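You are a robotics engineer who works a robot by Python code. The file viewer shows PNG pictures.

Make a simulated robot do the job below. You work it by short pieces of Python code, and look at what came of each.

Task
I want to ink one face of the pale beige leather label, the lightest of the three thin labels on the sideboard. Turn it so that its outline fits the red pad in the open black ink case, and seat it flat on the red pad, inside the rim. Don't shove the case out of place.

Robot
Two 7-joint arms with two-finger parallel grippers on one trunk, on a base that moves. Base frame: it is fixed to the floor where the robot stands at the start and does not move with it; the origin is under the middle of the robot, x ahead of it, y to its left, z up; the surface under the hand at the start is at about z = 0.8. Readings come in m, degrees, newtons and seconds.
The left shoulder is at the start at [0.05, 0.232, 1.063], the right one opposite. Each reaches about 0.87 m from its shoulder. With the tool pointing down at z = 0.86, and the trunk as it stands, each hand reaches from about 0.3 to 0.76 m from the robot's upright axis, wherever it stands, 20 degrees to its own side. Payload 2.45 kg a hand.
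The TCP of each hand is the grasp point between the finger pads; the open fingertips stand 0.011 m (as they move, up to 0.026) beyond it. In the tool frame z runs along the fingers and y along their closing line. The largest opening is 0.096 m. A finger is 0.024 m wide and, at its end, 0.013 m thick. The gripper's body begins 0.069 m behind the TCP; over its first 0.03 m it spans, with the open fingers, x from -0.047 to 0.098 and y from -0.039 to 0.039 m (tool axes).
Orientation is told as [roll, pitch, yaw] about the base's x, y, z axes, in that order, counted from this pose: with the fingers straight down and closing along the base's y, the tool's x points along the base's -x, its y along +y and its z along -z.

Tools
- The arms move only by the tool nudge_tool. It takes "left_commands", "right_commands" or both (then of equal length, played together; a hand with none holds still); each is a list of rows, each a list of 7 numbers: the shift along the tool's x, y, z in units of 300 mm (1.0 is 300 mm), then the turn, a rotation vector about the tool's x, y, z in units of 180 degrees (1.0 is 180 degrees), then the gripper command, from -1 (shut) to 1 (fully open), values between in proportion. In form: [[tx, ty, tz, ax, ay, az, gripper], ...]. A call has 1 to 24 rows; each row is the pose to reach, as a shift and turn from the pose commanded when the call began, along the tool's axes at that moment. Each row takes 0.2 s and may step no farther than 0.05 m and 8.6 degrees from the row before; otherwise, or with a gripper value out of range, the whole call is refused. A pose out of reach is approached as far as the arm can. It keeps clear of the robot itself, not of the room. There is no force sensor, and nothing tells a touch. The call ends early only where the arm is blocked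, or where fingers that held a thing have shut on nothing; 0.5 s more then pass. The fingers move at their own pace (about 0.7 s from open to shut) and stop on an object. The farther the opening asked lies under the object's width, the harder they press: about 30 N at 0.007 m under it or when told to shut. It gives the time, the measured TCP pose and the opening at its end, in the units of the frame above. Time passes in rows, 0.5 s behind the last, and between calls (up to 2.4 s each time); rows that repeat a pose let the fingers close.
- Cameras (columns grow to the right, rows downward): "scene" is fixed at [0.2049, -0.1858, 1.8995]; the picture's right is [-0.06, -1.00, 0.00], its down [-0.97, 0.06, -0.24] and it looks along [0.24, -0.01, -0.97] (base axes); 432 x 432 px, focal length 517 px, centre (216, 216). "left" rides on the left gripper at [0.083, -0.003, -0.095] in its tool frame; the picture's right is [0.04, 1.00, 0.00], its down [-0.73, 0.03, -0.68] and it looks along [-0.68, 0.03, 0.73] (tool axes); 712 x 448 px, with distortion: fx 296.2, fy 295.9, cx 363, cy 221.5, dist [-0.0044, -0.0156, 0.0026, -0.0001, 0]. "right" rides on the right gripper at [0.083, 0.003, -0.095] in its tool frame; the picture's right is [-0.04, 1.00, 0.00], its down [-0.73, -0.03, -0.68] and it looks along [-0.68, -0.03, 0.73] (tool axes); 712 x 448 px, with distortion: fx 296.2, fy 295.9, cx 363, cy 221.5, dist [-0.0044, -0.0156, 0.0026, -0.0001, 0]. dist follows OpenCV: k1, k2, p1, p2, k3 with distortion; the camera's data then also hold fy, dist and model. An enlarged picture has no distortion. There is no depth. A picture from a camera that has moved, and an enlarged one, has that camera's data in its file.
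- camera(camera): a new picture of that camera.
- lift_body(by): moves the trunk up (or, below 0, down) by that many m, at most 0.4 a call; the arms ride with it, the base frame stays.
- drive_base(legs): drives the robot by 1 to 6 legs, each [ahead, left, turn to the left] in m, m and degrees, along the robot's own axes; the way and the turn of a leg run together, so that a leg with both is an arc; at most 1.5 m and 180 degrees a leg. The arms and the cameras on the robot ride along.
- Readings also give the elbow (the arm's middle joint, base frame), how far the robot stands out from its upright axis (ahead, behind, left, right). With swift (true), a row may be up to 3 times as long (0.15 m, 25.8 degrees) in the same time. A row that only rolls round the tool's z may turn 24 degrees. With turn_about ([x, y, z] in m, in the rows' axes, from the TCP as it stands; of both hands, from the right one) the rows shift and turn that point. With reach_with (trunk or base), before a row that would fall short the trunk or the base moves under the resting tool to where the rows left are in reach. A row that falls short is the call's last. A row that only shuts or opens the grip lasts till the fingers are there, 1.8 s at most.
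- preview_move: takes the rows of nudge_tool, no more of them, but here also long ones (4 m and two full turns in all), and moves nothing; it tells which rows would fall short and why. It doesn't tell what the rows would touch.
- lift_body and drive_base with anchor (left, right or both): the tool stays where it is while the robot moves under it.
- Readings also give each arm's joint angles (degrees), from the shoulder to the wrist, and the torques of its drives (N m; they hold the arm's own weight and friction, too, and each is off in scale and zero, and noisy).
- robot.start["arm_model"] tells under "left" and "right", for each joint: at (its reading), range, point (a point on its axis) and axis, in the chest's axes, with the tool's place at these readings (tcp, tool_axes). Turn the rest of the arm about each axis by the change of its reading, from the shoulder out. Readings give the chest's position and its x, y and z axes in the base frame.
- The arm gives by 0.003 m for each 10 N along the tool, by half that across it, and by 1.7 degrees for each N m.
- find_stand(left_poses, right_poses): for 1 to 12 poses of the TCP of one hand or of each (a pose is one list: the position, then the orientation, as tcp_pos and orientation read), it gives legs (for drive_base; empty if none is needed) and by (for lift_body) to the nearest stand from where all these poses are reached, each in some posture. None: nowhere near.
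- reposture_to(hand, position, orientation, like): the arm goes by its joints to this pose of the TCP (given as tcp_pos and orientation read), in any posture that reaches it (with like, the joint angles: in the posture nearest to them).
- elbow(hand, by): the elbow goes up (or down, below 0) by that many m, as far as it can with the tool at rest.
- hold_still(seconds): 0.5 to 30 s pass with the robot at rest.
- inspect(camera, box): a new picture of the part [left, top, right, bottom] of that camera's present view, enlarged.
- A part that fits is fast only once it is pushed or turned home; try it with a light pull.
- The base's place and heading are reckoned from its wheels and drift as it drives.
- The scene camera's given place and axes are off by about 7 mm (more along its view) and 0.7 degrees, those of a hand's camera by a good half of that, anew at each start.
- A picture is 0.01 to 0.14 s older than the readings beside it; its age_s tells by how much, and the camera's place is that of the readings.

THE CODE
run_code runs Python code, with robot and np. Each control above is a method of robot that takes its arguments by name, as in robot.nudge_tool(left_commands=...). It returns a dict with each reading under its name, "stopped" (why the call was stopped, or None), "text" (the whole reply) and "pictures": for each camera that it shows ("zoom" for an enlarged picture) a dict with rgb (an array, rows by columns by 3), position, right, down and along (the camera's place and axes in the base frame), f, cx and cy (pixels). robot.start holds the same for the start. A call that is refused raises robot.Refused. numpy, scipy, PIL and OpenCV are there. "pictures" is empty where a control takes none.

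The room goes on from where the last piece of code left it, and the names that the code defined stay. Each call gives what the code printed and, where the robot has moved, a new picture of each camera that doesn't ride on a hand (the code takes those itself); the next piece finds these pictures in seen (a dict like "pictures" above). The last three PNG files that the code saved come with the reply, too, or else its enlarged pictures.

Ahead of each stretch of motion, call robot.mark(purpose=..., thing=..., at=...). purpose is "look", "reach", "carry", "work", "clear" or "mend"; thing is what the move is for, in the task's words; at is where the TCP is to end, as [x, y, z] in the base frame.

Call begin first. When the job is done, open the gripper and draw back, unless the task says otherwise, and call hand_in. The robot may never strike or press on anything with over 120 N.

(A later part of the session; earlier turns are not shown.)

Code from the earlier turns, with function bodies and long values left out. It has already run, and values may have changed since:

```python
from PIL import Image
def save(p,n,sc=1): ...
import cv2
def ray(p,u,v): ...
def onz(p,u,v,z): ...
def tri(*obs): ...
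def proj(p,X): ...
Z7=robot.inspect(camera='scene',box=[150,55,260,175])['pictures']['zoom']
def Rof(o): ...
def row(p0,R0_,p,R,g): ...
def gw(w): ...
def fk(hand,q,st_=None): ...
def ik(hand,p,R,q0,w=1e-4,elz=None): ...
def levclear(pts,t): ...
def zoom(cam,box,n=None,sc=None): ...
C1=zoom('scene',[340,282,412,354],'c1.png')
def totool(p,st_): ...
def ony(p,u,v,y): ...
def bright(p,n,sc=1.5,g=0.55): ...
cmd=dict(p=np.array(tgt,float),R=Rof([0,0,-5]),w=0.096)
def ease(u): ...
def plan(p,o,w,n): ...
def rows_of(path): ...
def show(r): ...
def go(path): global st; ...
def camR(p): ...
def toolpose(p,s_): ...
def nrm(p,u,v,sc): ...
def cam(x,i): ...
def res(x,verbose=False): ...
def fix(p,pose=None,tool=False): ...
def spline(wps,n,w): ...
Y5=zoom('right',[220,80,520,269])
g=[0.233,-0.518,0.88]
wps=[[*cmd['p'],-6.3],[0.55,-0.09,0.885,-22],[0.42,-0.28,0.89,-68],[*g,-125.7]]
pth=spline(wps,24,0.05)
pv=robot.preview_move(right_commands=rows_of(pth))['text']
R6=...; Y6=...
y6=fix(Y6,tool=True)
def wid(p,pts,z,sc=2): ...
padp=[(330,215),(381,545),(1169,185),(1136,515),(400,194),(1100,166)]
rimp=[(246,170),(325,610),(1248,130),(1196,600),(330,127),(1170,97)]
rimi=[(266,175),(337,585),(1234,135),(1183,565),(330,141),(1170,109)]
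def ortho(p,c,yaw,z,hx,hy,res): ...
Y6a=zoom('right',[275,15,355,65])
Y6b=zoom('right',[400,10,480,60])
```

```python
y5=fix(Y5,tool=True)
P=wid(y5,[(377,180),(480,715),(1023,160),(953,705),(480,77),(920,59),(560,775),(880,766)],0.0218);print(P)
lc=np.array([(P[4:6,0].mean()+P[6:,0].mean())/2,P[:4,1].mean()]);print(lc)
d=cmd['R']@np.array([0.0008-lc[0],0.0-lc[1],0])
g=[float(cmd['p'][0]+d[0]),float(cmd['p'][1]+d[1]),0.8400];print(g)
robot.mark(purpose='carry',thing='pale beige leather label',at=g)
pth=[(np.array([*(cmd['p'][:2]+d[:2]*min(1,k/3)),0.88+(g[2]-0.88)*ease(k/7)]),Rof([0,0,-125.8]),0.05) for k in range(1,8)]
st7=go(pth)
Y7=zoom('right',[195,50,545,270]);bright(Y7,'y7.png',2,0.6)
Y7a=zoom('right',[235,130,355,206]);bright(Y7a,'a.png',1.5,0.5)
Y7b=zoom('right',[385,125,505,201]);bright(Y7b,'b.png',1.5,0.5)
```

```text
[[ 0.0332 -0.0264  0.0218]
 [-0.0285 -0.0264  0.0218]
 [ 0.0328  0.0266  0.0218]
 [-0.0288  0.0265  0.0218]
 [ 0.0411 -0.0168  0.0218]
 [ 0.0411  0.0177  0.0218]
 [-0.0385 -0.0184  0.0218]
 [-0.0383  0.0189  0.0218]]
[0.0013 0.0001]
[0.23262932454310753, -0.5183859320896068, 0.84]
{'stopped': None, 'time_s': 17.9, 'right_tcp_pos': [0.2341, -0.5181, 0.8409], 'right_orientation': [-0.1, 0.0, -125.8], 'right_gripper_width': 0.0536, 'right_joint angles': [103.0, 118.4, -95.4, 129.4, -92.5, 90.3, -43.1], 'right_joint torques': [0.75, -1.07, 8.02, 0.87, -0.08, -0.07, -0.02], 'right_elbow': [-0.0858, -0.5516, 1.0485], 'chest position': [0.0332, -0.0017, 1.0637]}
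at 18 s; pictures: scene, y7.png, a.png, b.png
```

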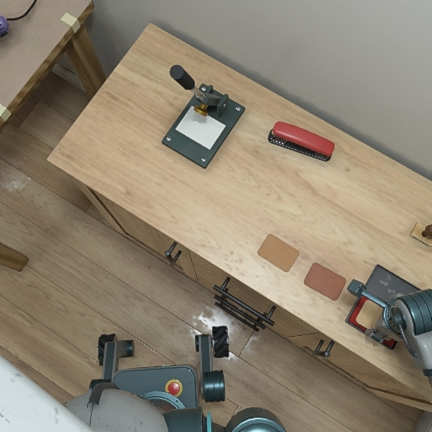

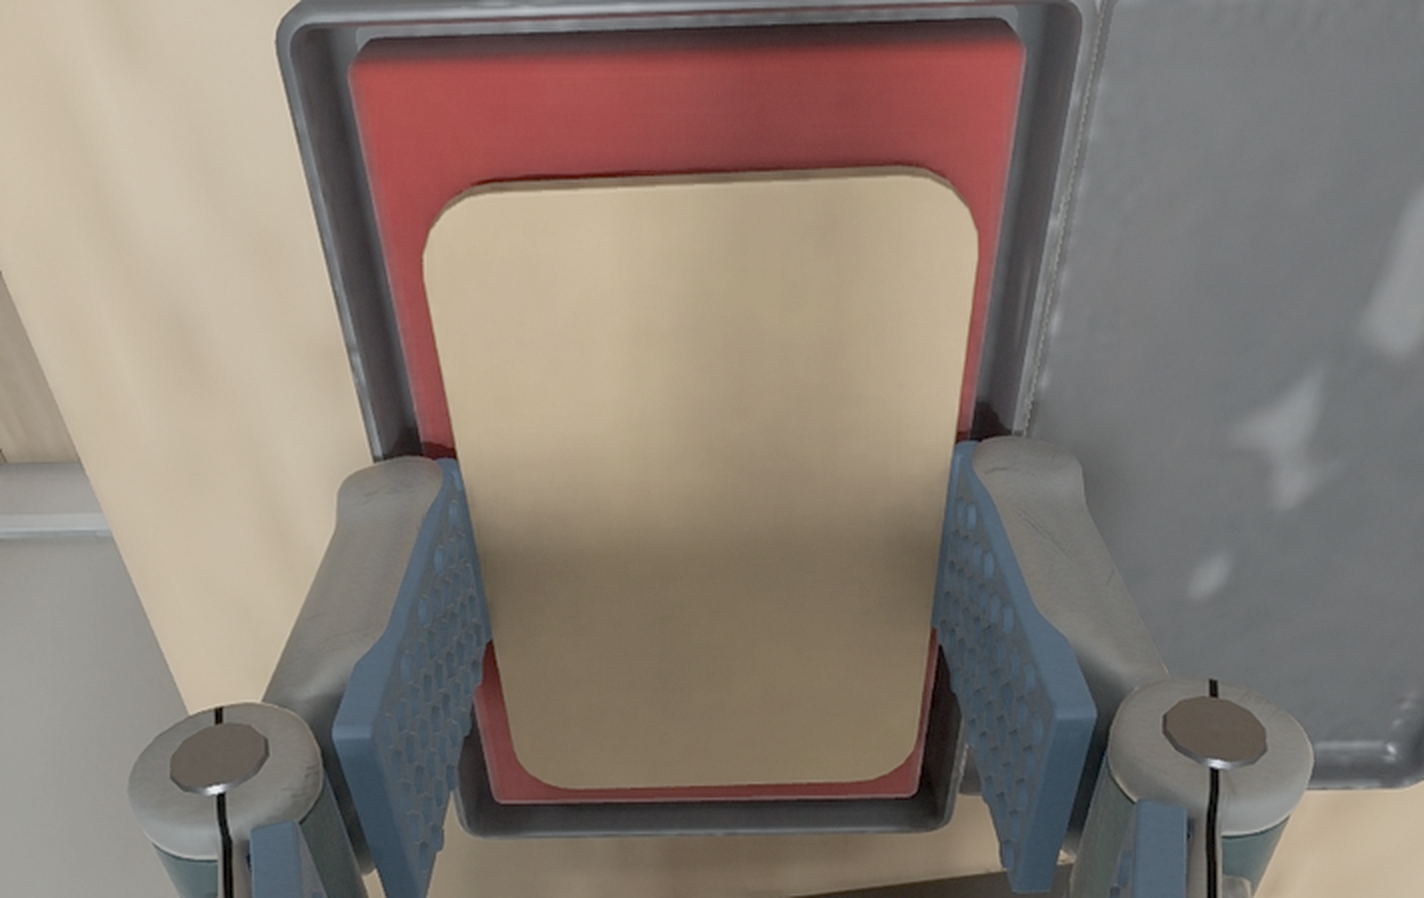

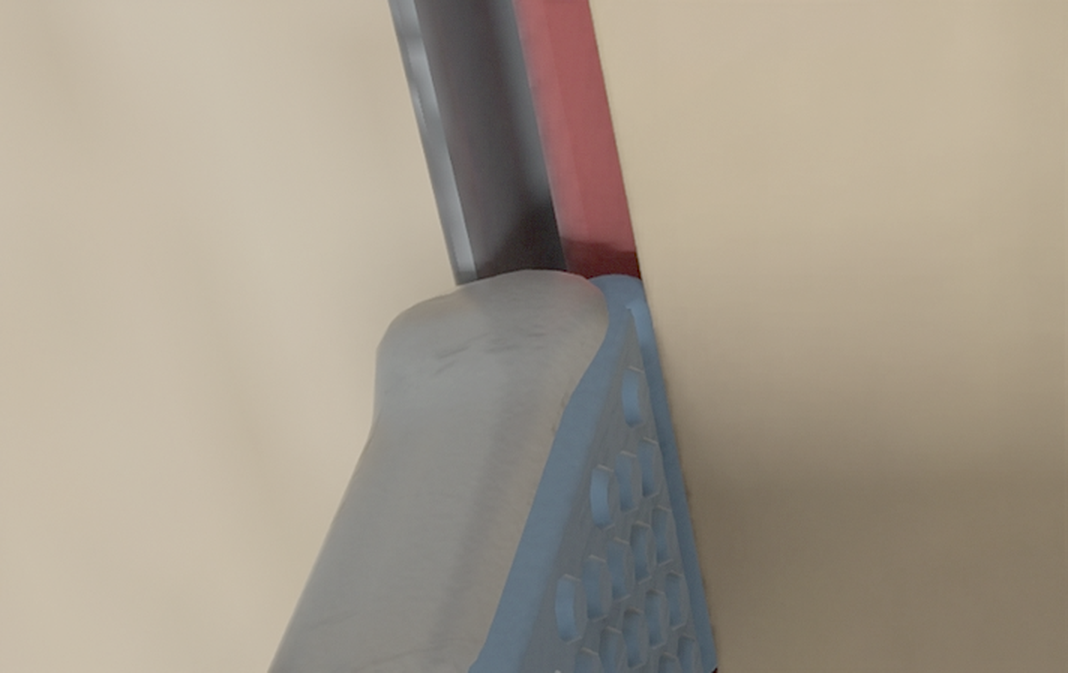

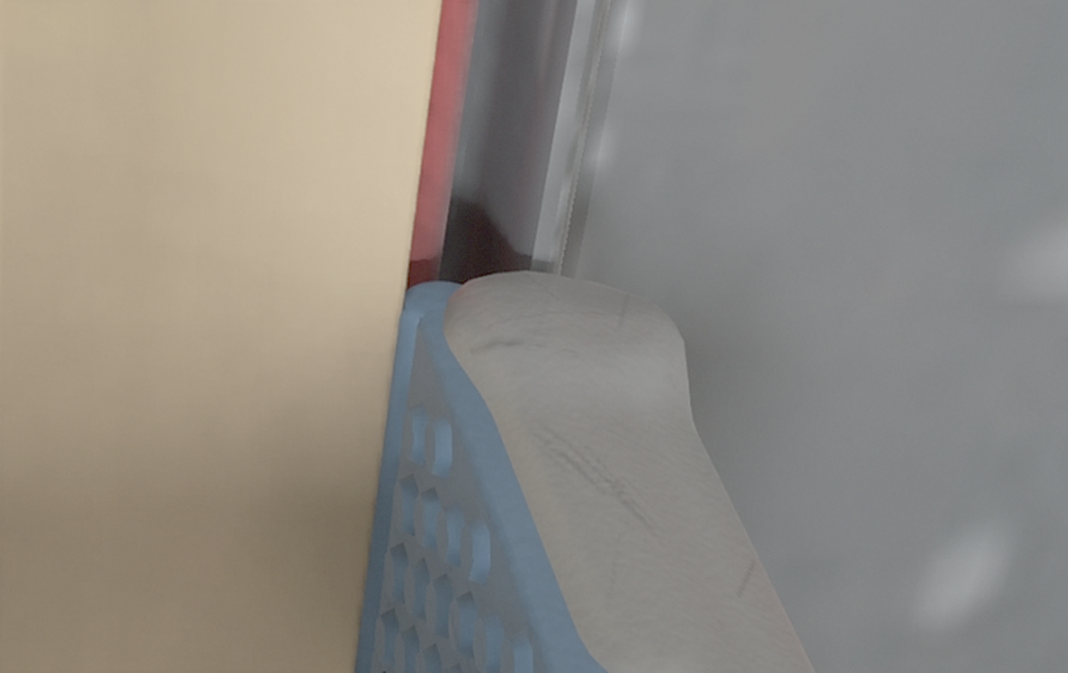

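```python
y7=fix(Y7,tool=True)
padp7=[(349,85),(495,795),(1025,60),(919,790),(420,63),(960,40),(520,805),(900,799)]
rimp7=[(276,45),(459,815),(1095,30),(955,810),(420,6),(960,0),(520,839),(900,833)]
for z in (0.025,0.026,0.027,0.028,0.029,0.030):
    for n,pp in(('pad',padp7),('rim out',rimp7)):
        P=wid(y7,pp,z);print(z,n,P[:4,1],round(P[2:4,1].mean()-P[:2,1].mean(),4),P[4:,0])
print(toolpose(Y7,st7)[0])
```

```text
0.025 pad [-0.0307 -0.0315  0.0294  0.0286] 0.0601 [ 0.0515  0.0514 -0.0451 -0.0457]
0.025 rim out [-0.0364 -0.0373  0.035   0.0342] 0.0715 [ 0.0559  0.0545 -0.0525 -0.0531]
0.026 pad [-0.031  -0.0317  0.0296  0.0289] 0.0606 [ 0.0512  0.0511 -0.0462 -0.0468]
0.026 rim out [-0.0367 -0.0376  0.0353  0.0344] 0.0721 [ 0.0557  0.0542 -0.0536 -0.0542]
0.027 pad [-0.0313 -0.032   0.0298  0.0291] 0.0611 [ 0.051   0.0509 -0.0473 -0.0479]
0.027 rim out [-0.037  -0.038   0.0356  0.0347] 0.0727 [ 0.0555  0.054  -0.0548 -0.0554]
0.028 pad [-0.0316 -0.0323  0.0301  0.0293] 0.0616 [ 0.0507  0.0506 -0.0484 -0.049 ]
0.028 rim out [-0.0374 -0.0383  0.0359  0.035 ] 0.0733 [ 0.0553  0.0538 -0.0559 -0.0565]
0.029 pad [-0.0318 -0.0326  0.0303  0.0296] 0.0622 [ 0.0505  0.0504 -0.0494 -0.0501]
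0.029 rim out [-0.0377 -0.0386  0.0362  0.0353] 0.0739 [ 0.0551  0.0536 -0.0571 -0.0577]
0.03 pad [-0.0321 -0.0329  0.0306  0.0298] 0.0627 [ 0.0502  0.0501 -0.0505 -0.0512]
0.03 rim out [-0.038  -0.039   0.0365  0.0356] 0.0745 [ 0.0549  0.0534 -0.0582 -0.0588]
[ 0.2339 -0.5184  0.8409]
at 18 s; pictures: none, as the robot has not moved
```

```python
d=cmd['R']@np.array([-0.0005,-0.0011,0]);b=cmd['p']+d;Rn=Rof([0,0,-126.2])
g=[float(b[0]),float(b[1]),0.8380]
robot.mark(purpose='carry',thing='pale beige leather label',at=g)
st8=go([(np.array([b[0],b[1],z]),Rn,0.05) for z in (0.840,0.839,0.838)])
Y8=zoom('right',[195,50,545,270]);bright(Y8,'y8.png',2,0.6)
Y8a=zoom('right',[235,130,355,206]);bright(Y8a,'a.png',1.5,0.5)
Y8b=zoom('right',[385,125,505,201]);bright(Y8b,'b.png',1.5,0.5)
```

```text
{'stopped': None, 'time_s': 18.8, 'right_tcp_pos': [0.232, -0.5178, 0.8395], 'right_orientation': [0.0, 0.0, -126.3], 'right_gripper_width': 0.0536, 'right_joint angles': [102.9, 118.6, -95.5, 129.6, -92.7, 90.0, -42.6], 'right_joint torques': [-0.25, -1.66, 6.81, 0.39, 0.25, 0.05, -0.04], 'right_elbow': [-0.085, -0.5495, 1.0488], 'chest position': [0.033, -0.0014, 1.0638]}
at 19 s; pictures: scene, y8.png, a.png, b.png
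```

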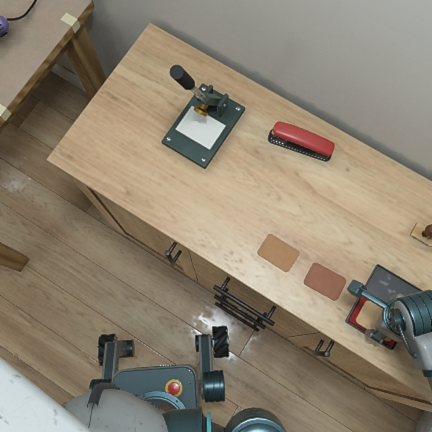

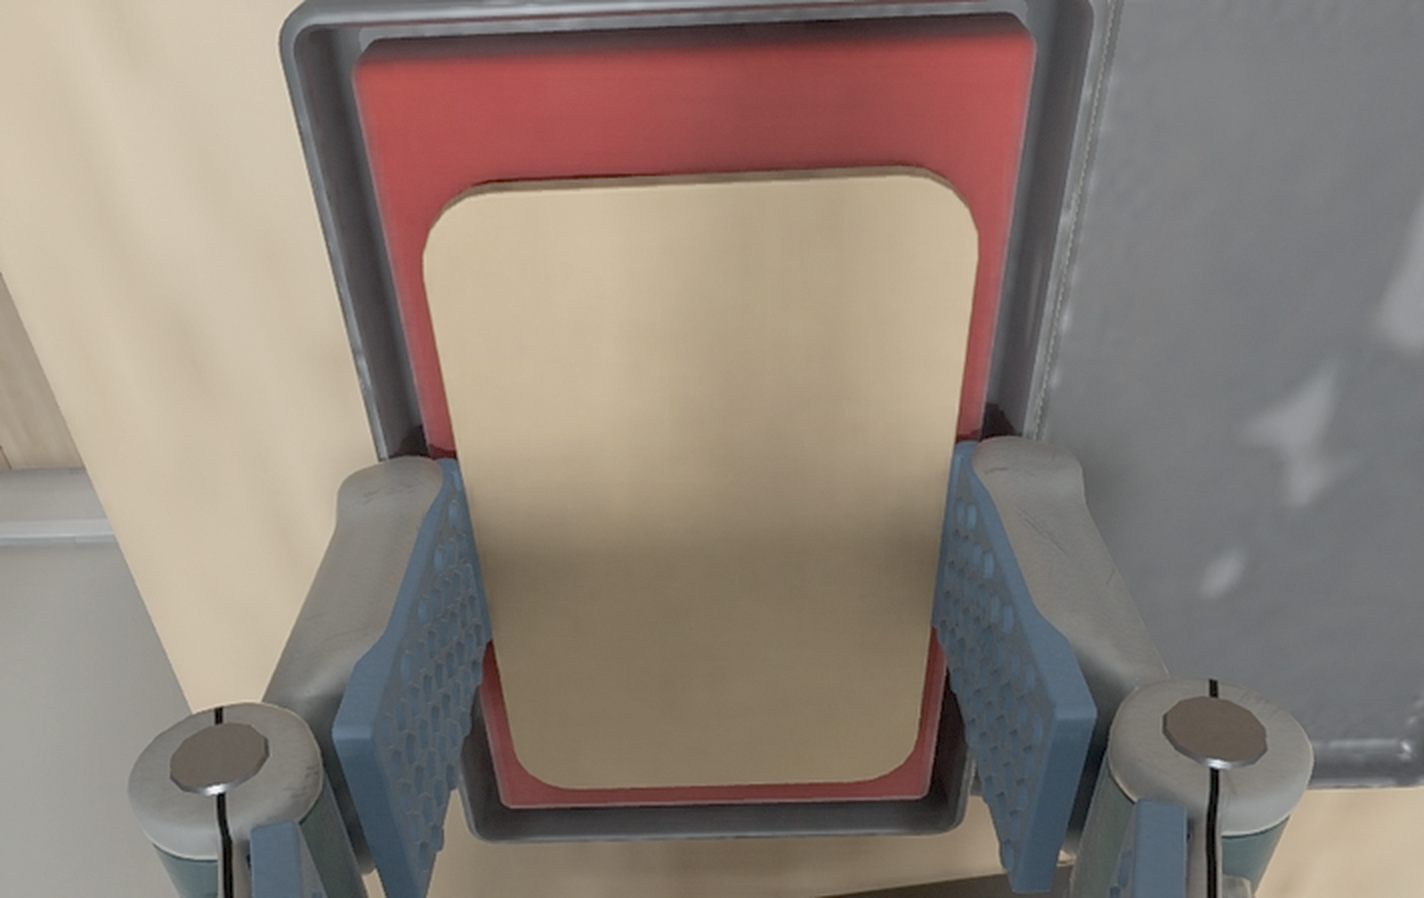

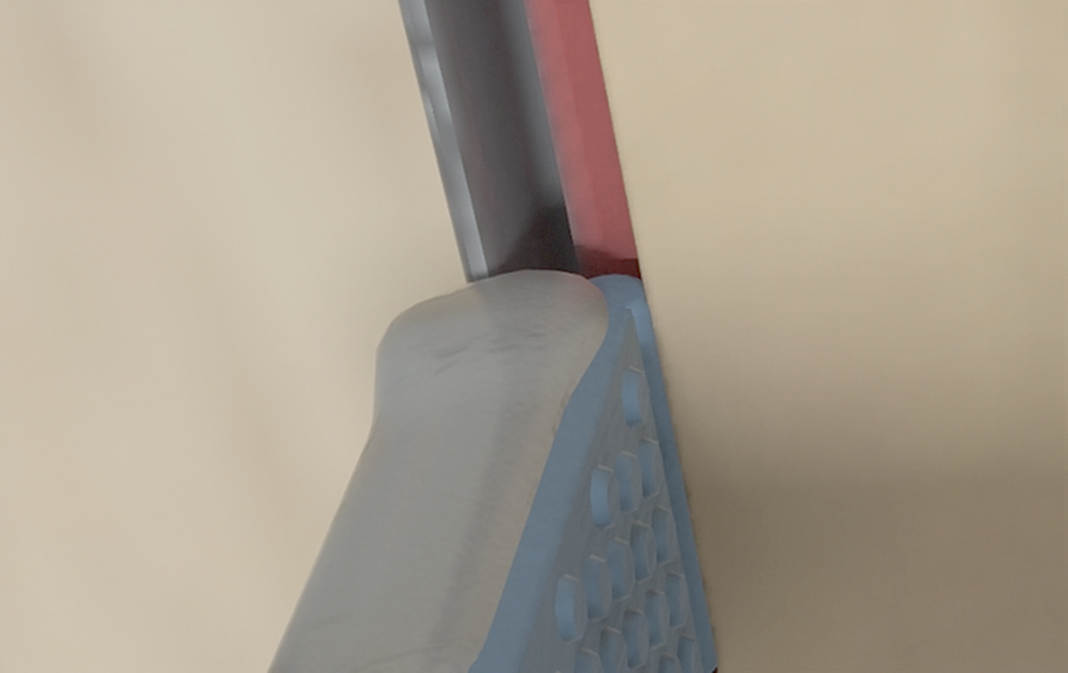

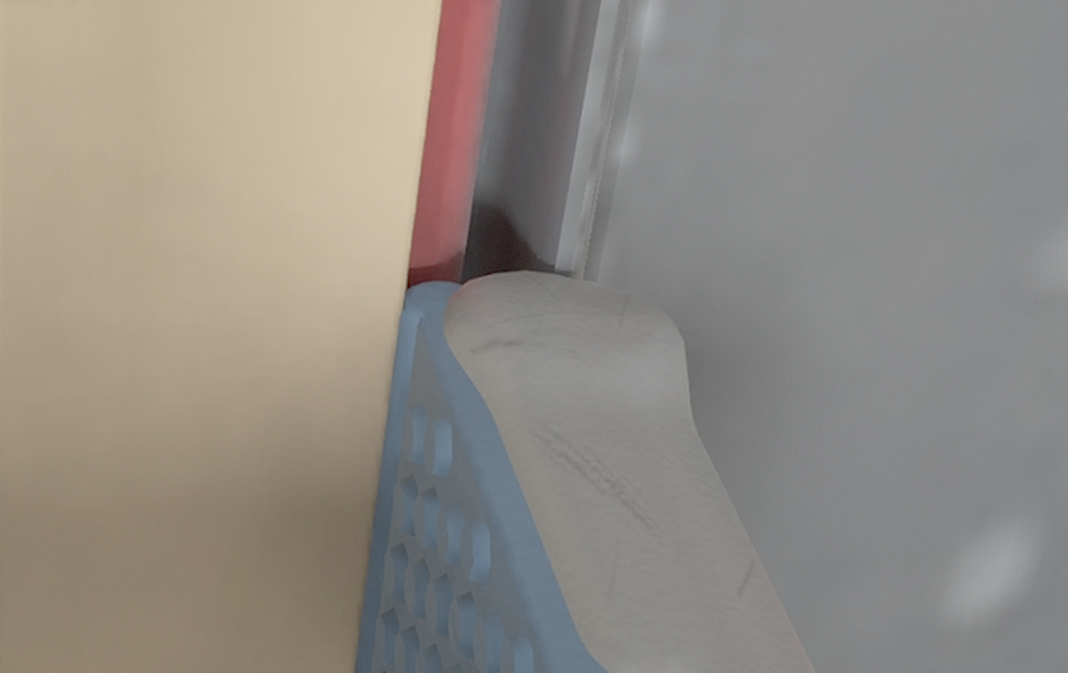

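```python
b=cmd['p'].copy();g=[float(b[0]),float(b[1]),0.8393]
robot.mark(purpose='clear',thing='pale beige leather label',at=g)
st9=go([(np.array(g),cmd['R'],w) for w in (0.054,0.059,0.064)])
Y9=zoom('right',[195,45,545,265]);bright(Y9,'y9.png',2,0.6)
```

```text
{'stopped': None, 'time_s': 19.7, 'right_tcp_pos': [0.2314, -0.5181, 0.8383], 'right_orientation': [-0.2, 0.1, -126.3], 'right_gripper_width': 0.0642, 'right_joint angles': [102.8, 118.6, -95.5, 129.4, -92.6, 90.1, -42.8], 'right_joint torques': [0.95, -1.17, 7.96, 0.56, -0.01, 0.0, -0.04], 'right_elbow': [-0.0892, -0.5485, 1.0468], 'chest position': [0.0332, -0.0016, 1.0637]}
at 20 s; pictures: scene, y9.png
```

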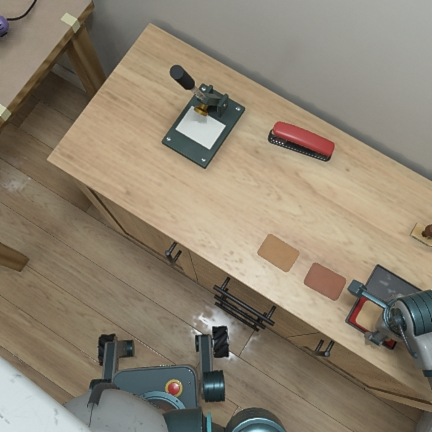

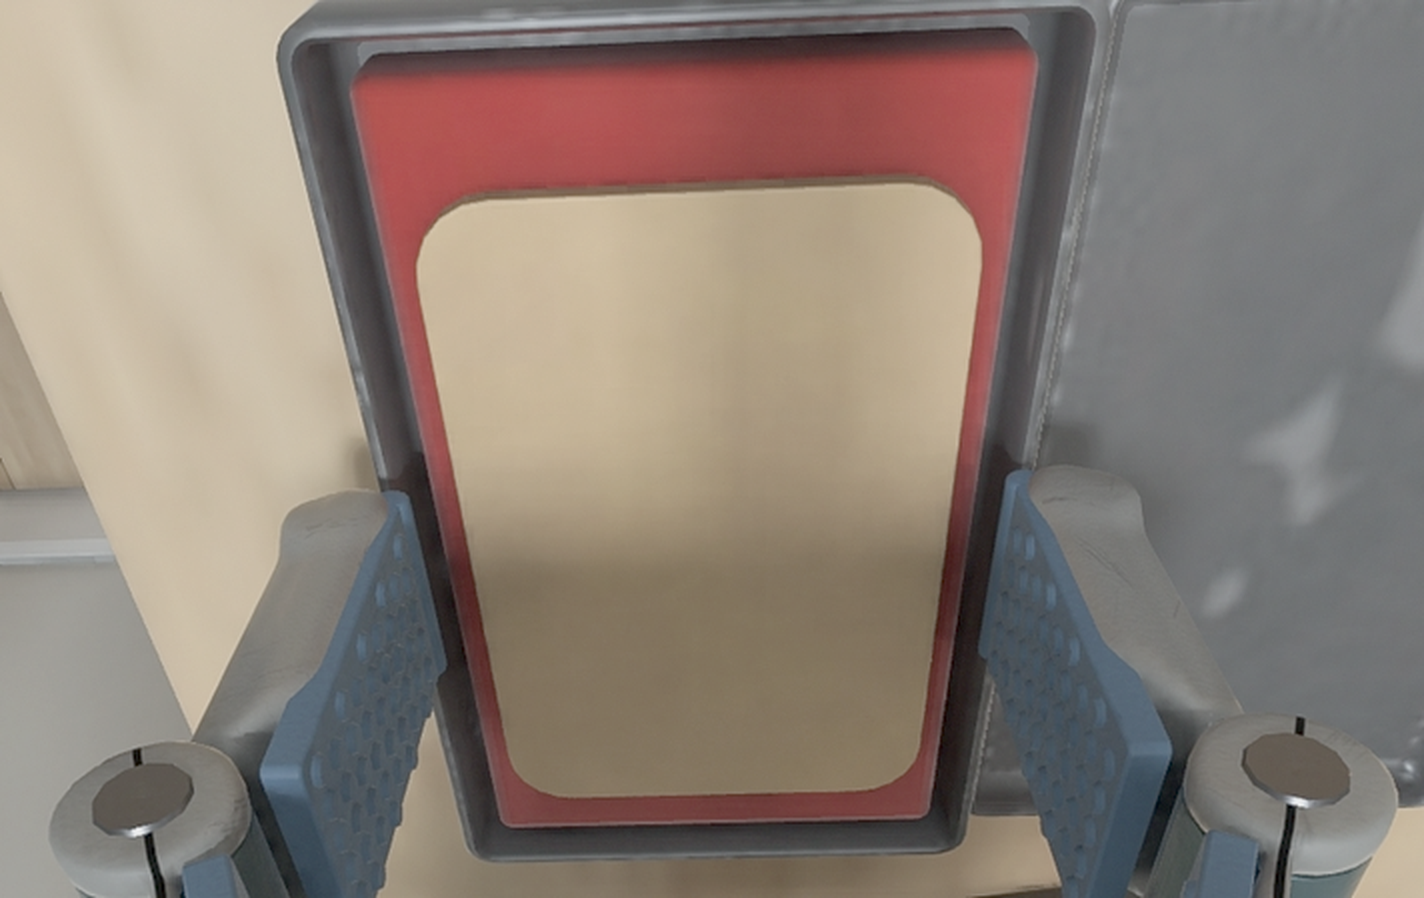

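```python
g=[float(cmd['p'][0]),float(cmd['p'][1]),0.99]
pth=plan(g,[0,0,-126.2],0.096,8);pth[0]=(pth[0][0],pth[0][1],0.064)
pv=robot.preview_move(right_commands=rows_of(pth))['text'];print(pv)
if 'every row' in pv:
    robot.mark(purpose='clear',thing='pale beige leather label',at=g)
    st10=go(pth)
C3=zoom('scene',[340,282,412,354],'c3.png')
o3=ortho(C3,[0.2357,-0.5211],np.radians(54.75),0.81,0.065,0.045,0.0001);bright({'rgb':o3},'o.png',1,0.6)
y9=fix(Y9,tool=True)
print(wid(y9,[(418,290),(503,750),(981,270),(922,740),(500,199),(890,183),(570,798),(860,791)],0.023))
Z7b=zoom('scene',[150,55,260,175]);Image.fromarray(np.hstack([Z7['rgb'],Z7b['rgb']]).astype('uint8')).save('p.png')
```

```text
every row is in reach
{'stopped': None, 'time_s': 21.8, 'right_tcp_pos': [0.2324, -0.5199, 0.9887], 'right_orientation': [-0.2, 0.2, -126.3], 'right_gripper_width': 0.0959, 'right_joint angles': [88.5, 115.6, -57.9, 124.1, -72.8, 106.4, -41.5], 'right_joint torques': [1.76, 2.34, 7.46, -1.35, -0.09, -0.06, 0.0], 'right_elbow': [-0.0694, -0.5518, 1.0998], 'chest position': [0.0332, -0.0016, 1.0639]}
[[ 0.0338 -0.0273  0.023 ]
 [-0.0282 -0.0279  0.023 ]
 [ 0.0337  0.0272  0.023 ]
 [-0.0284  0.0274  0.023 ]
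 [ 0.0421 -0.018   0.023 ]
 [ 0.042   0.0179  0.023 ]
 [-0.0377 -0.02    0.023 ]
 [-0.0377  0.0198  0.023 ]]
at 22 s; pictures: scene, c3.png, o.png, p.png
```

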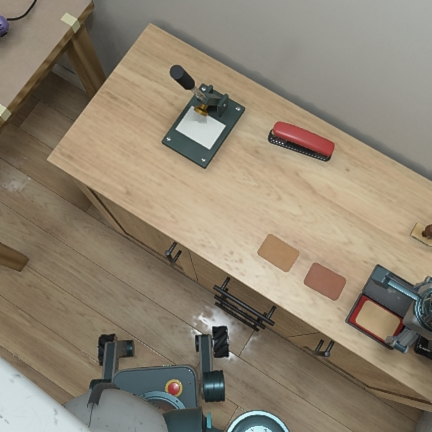

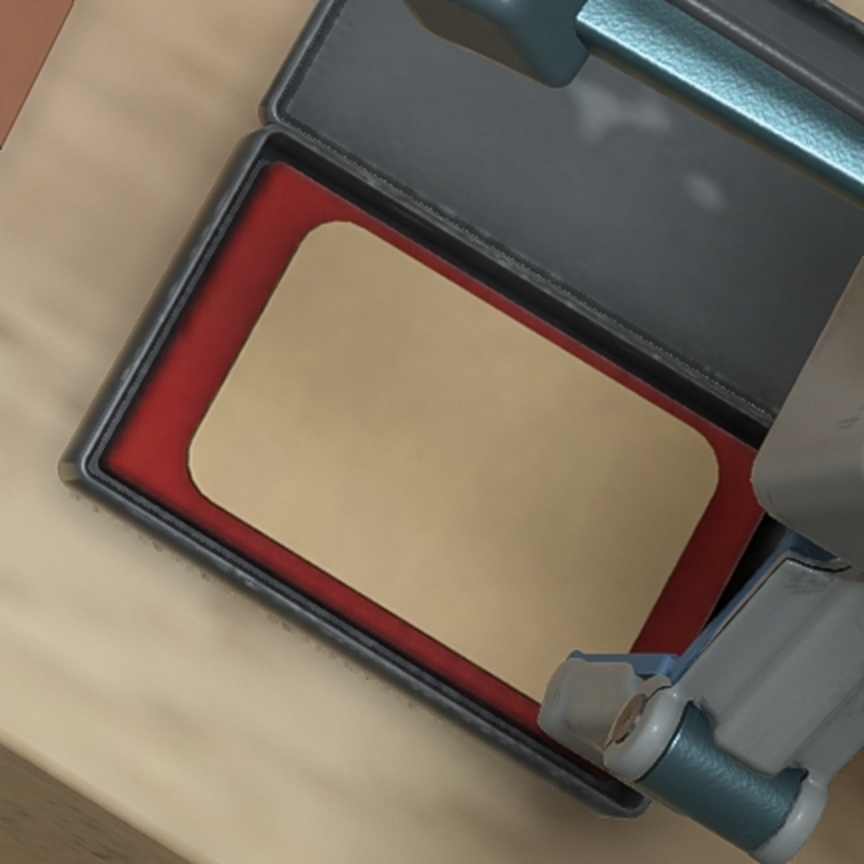

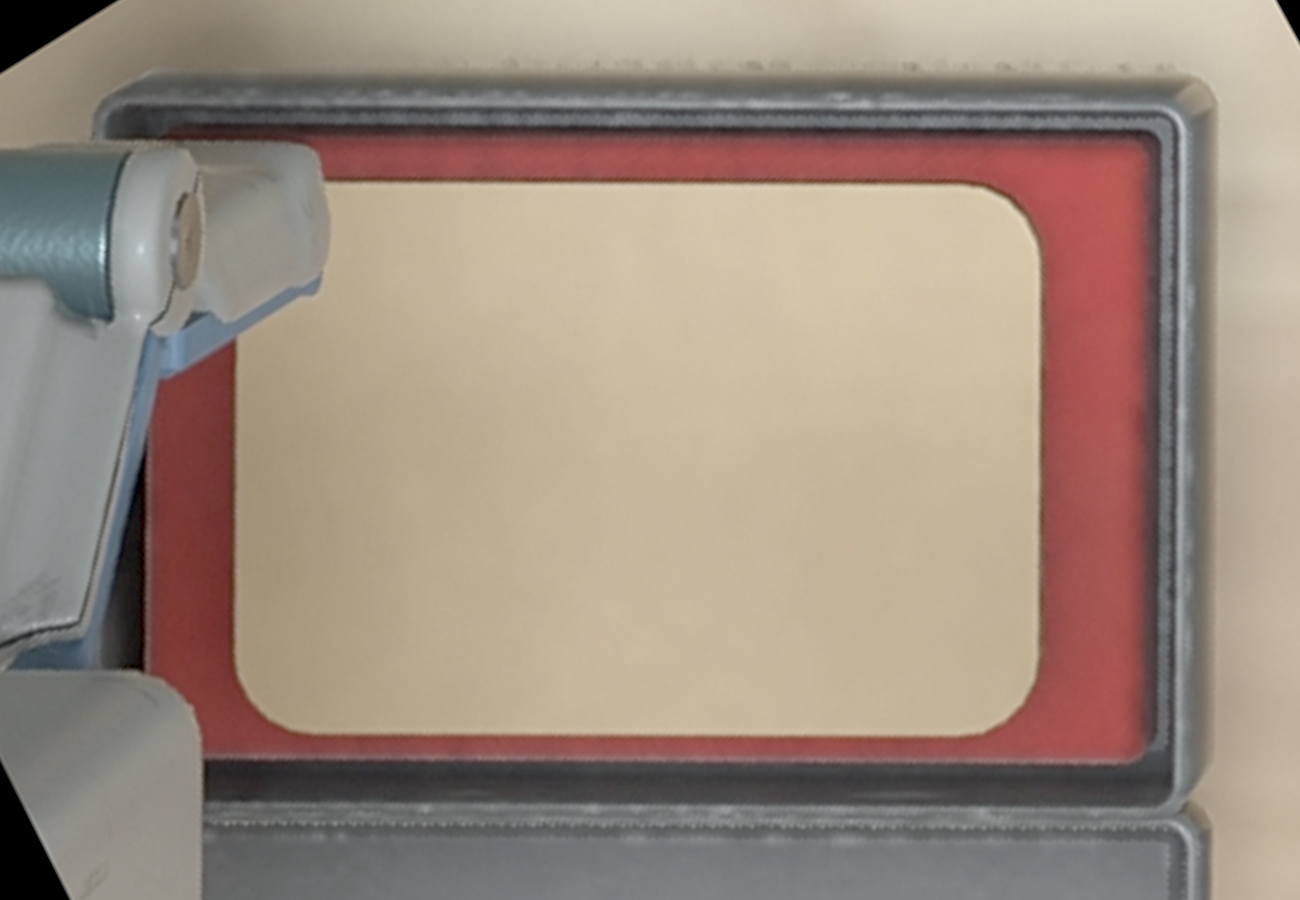

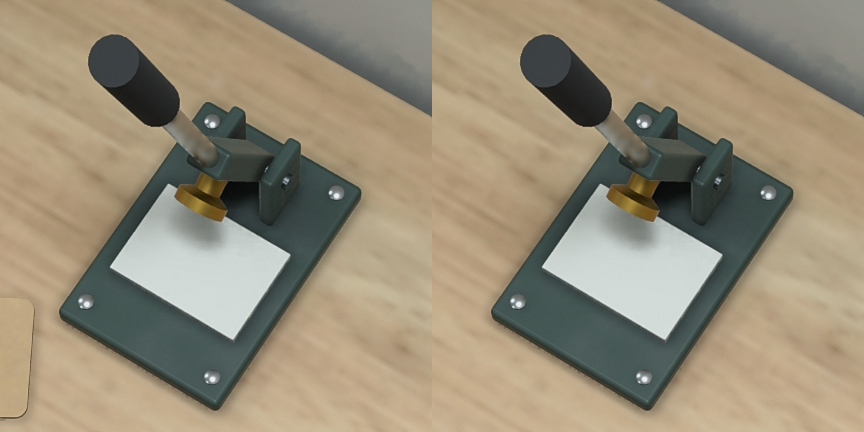

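Request:
hand_in()

```text
Handed in.
```

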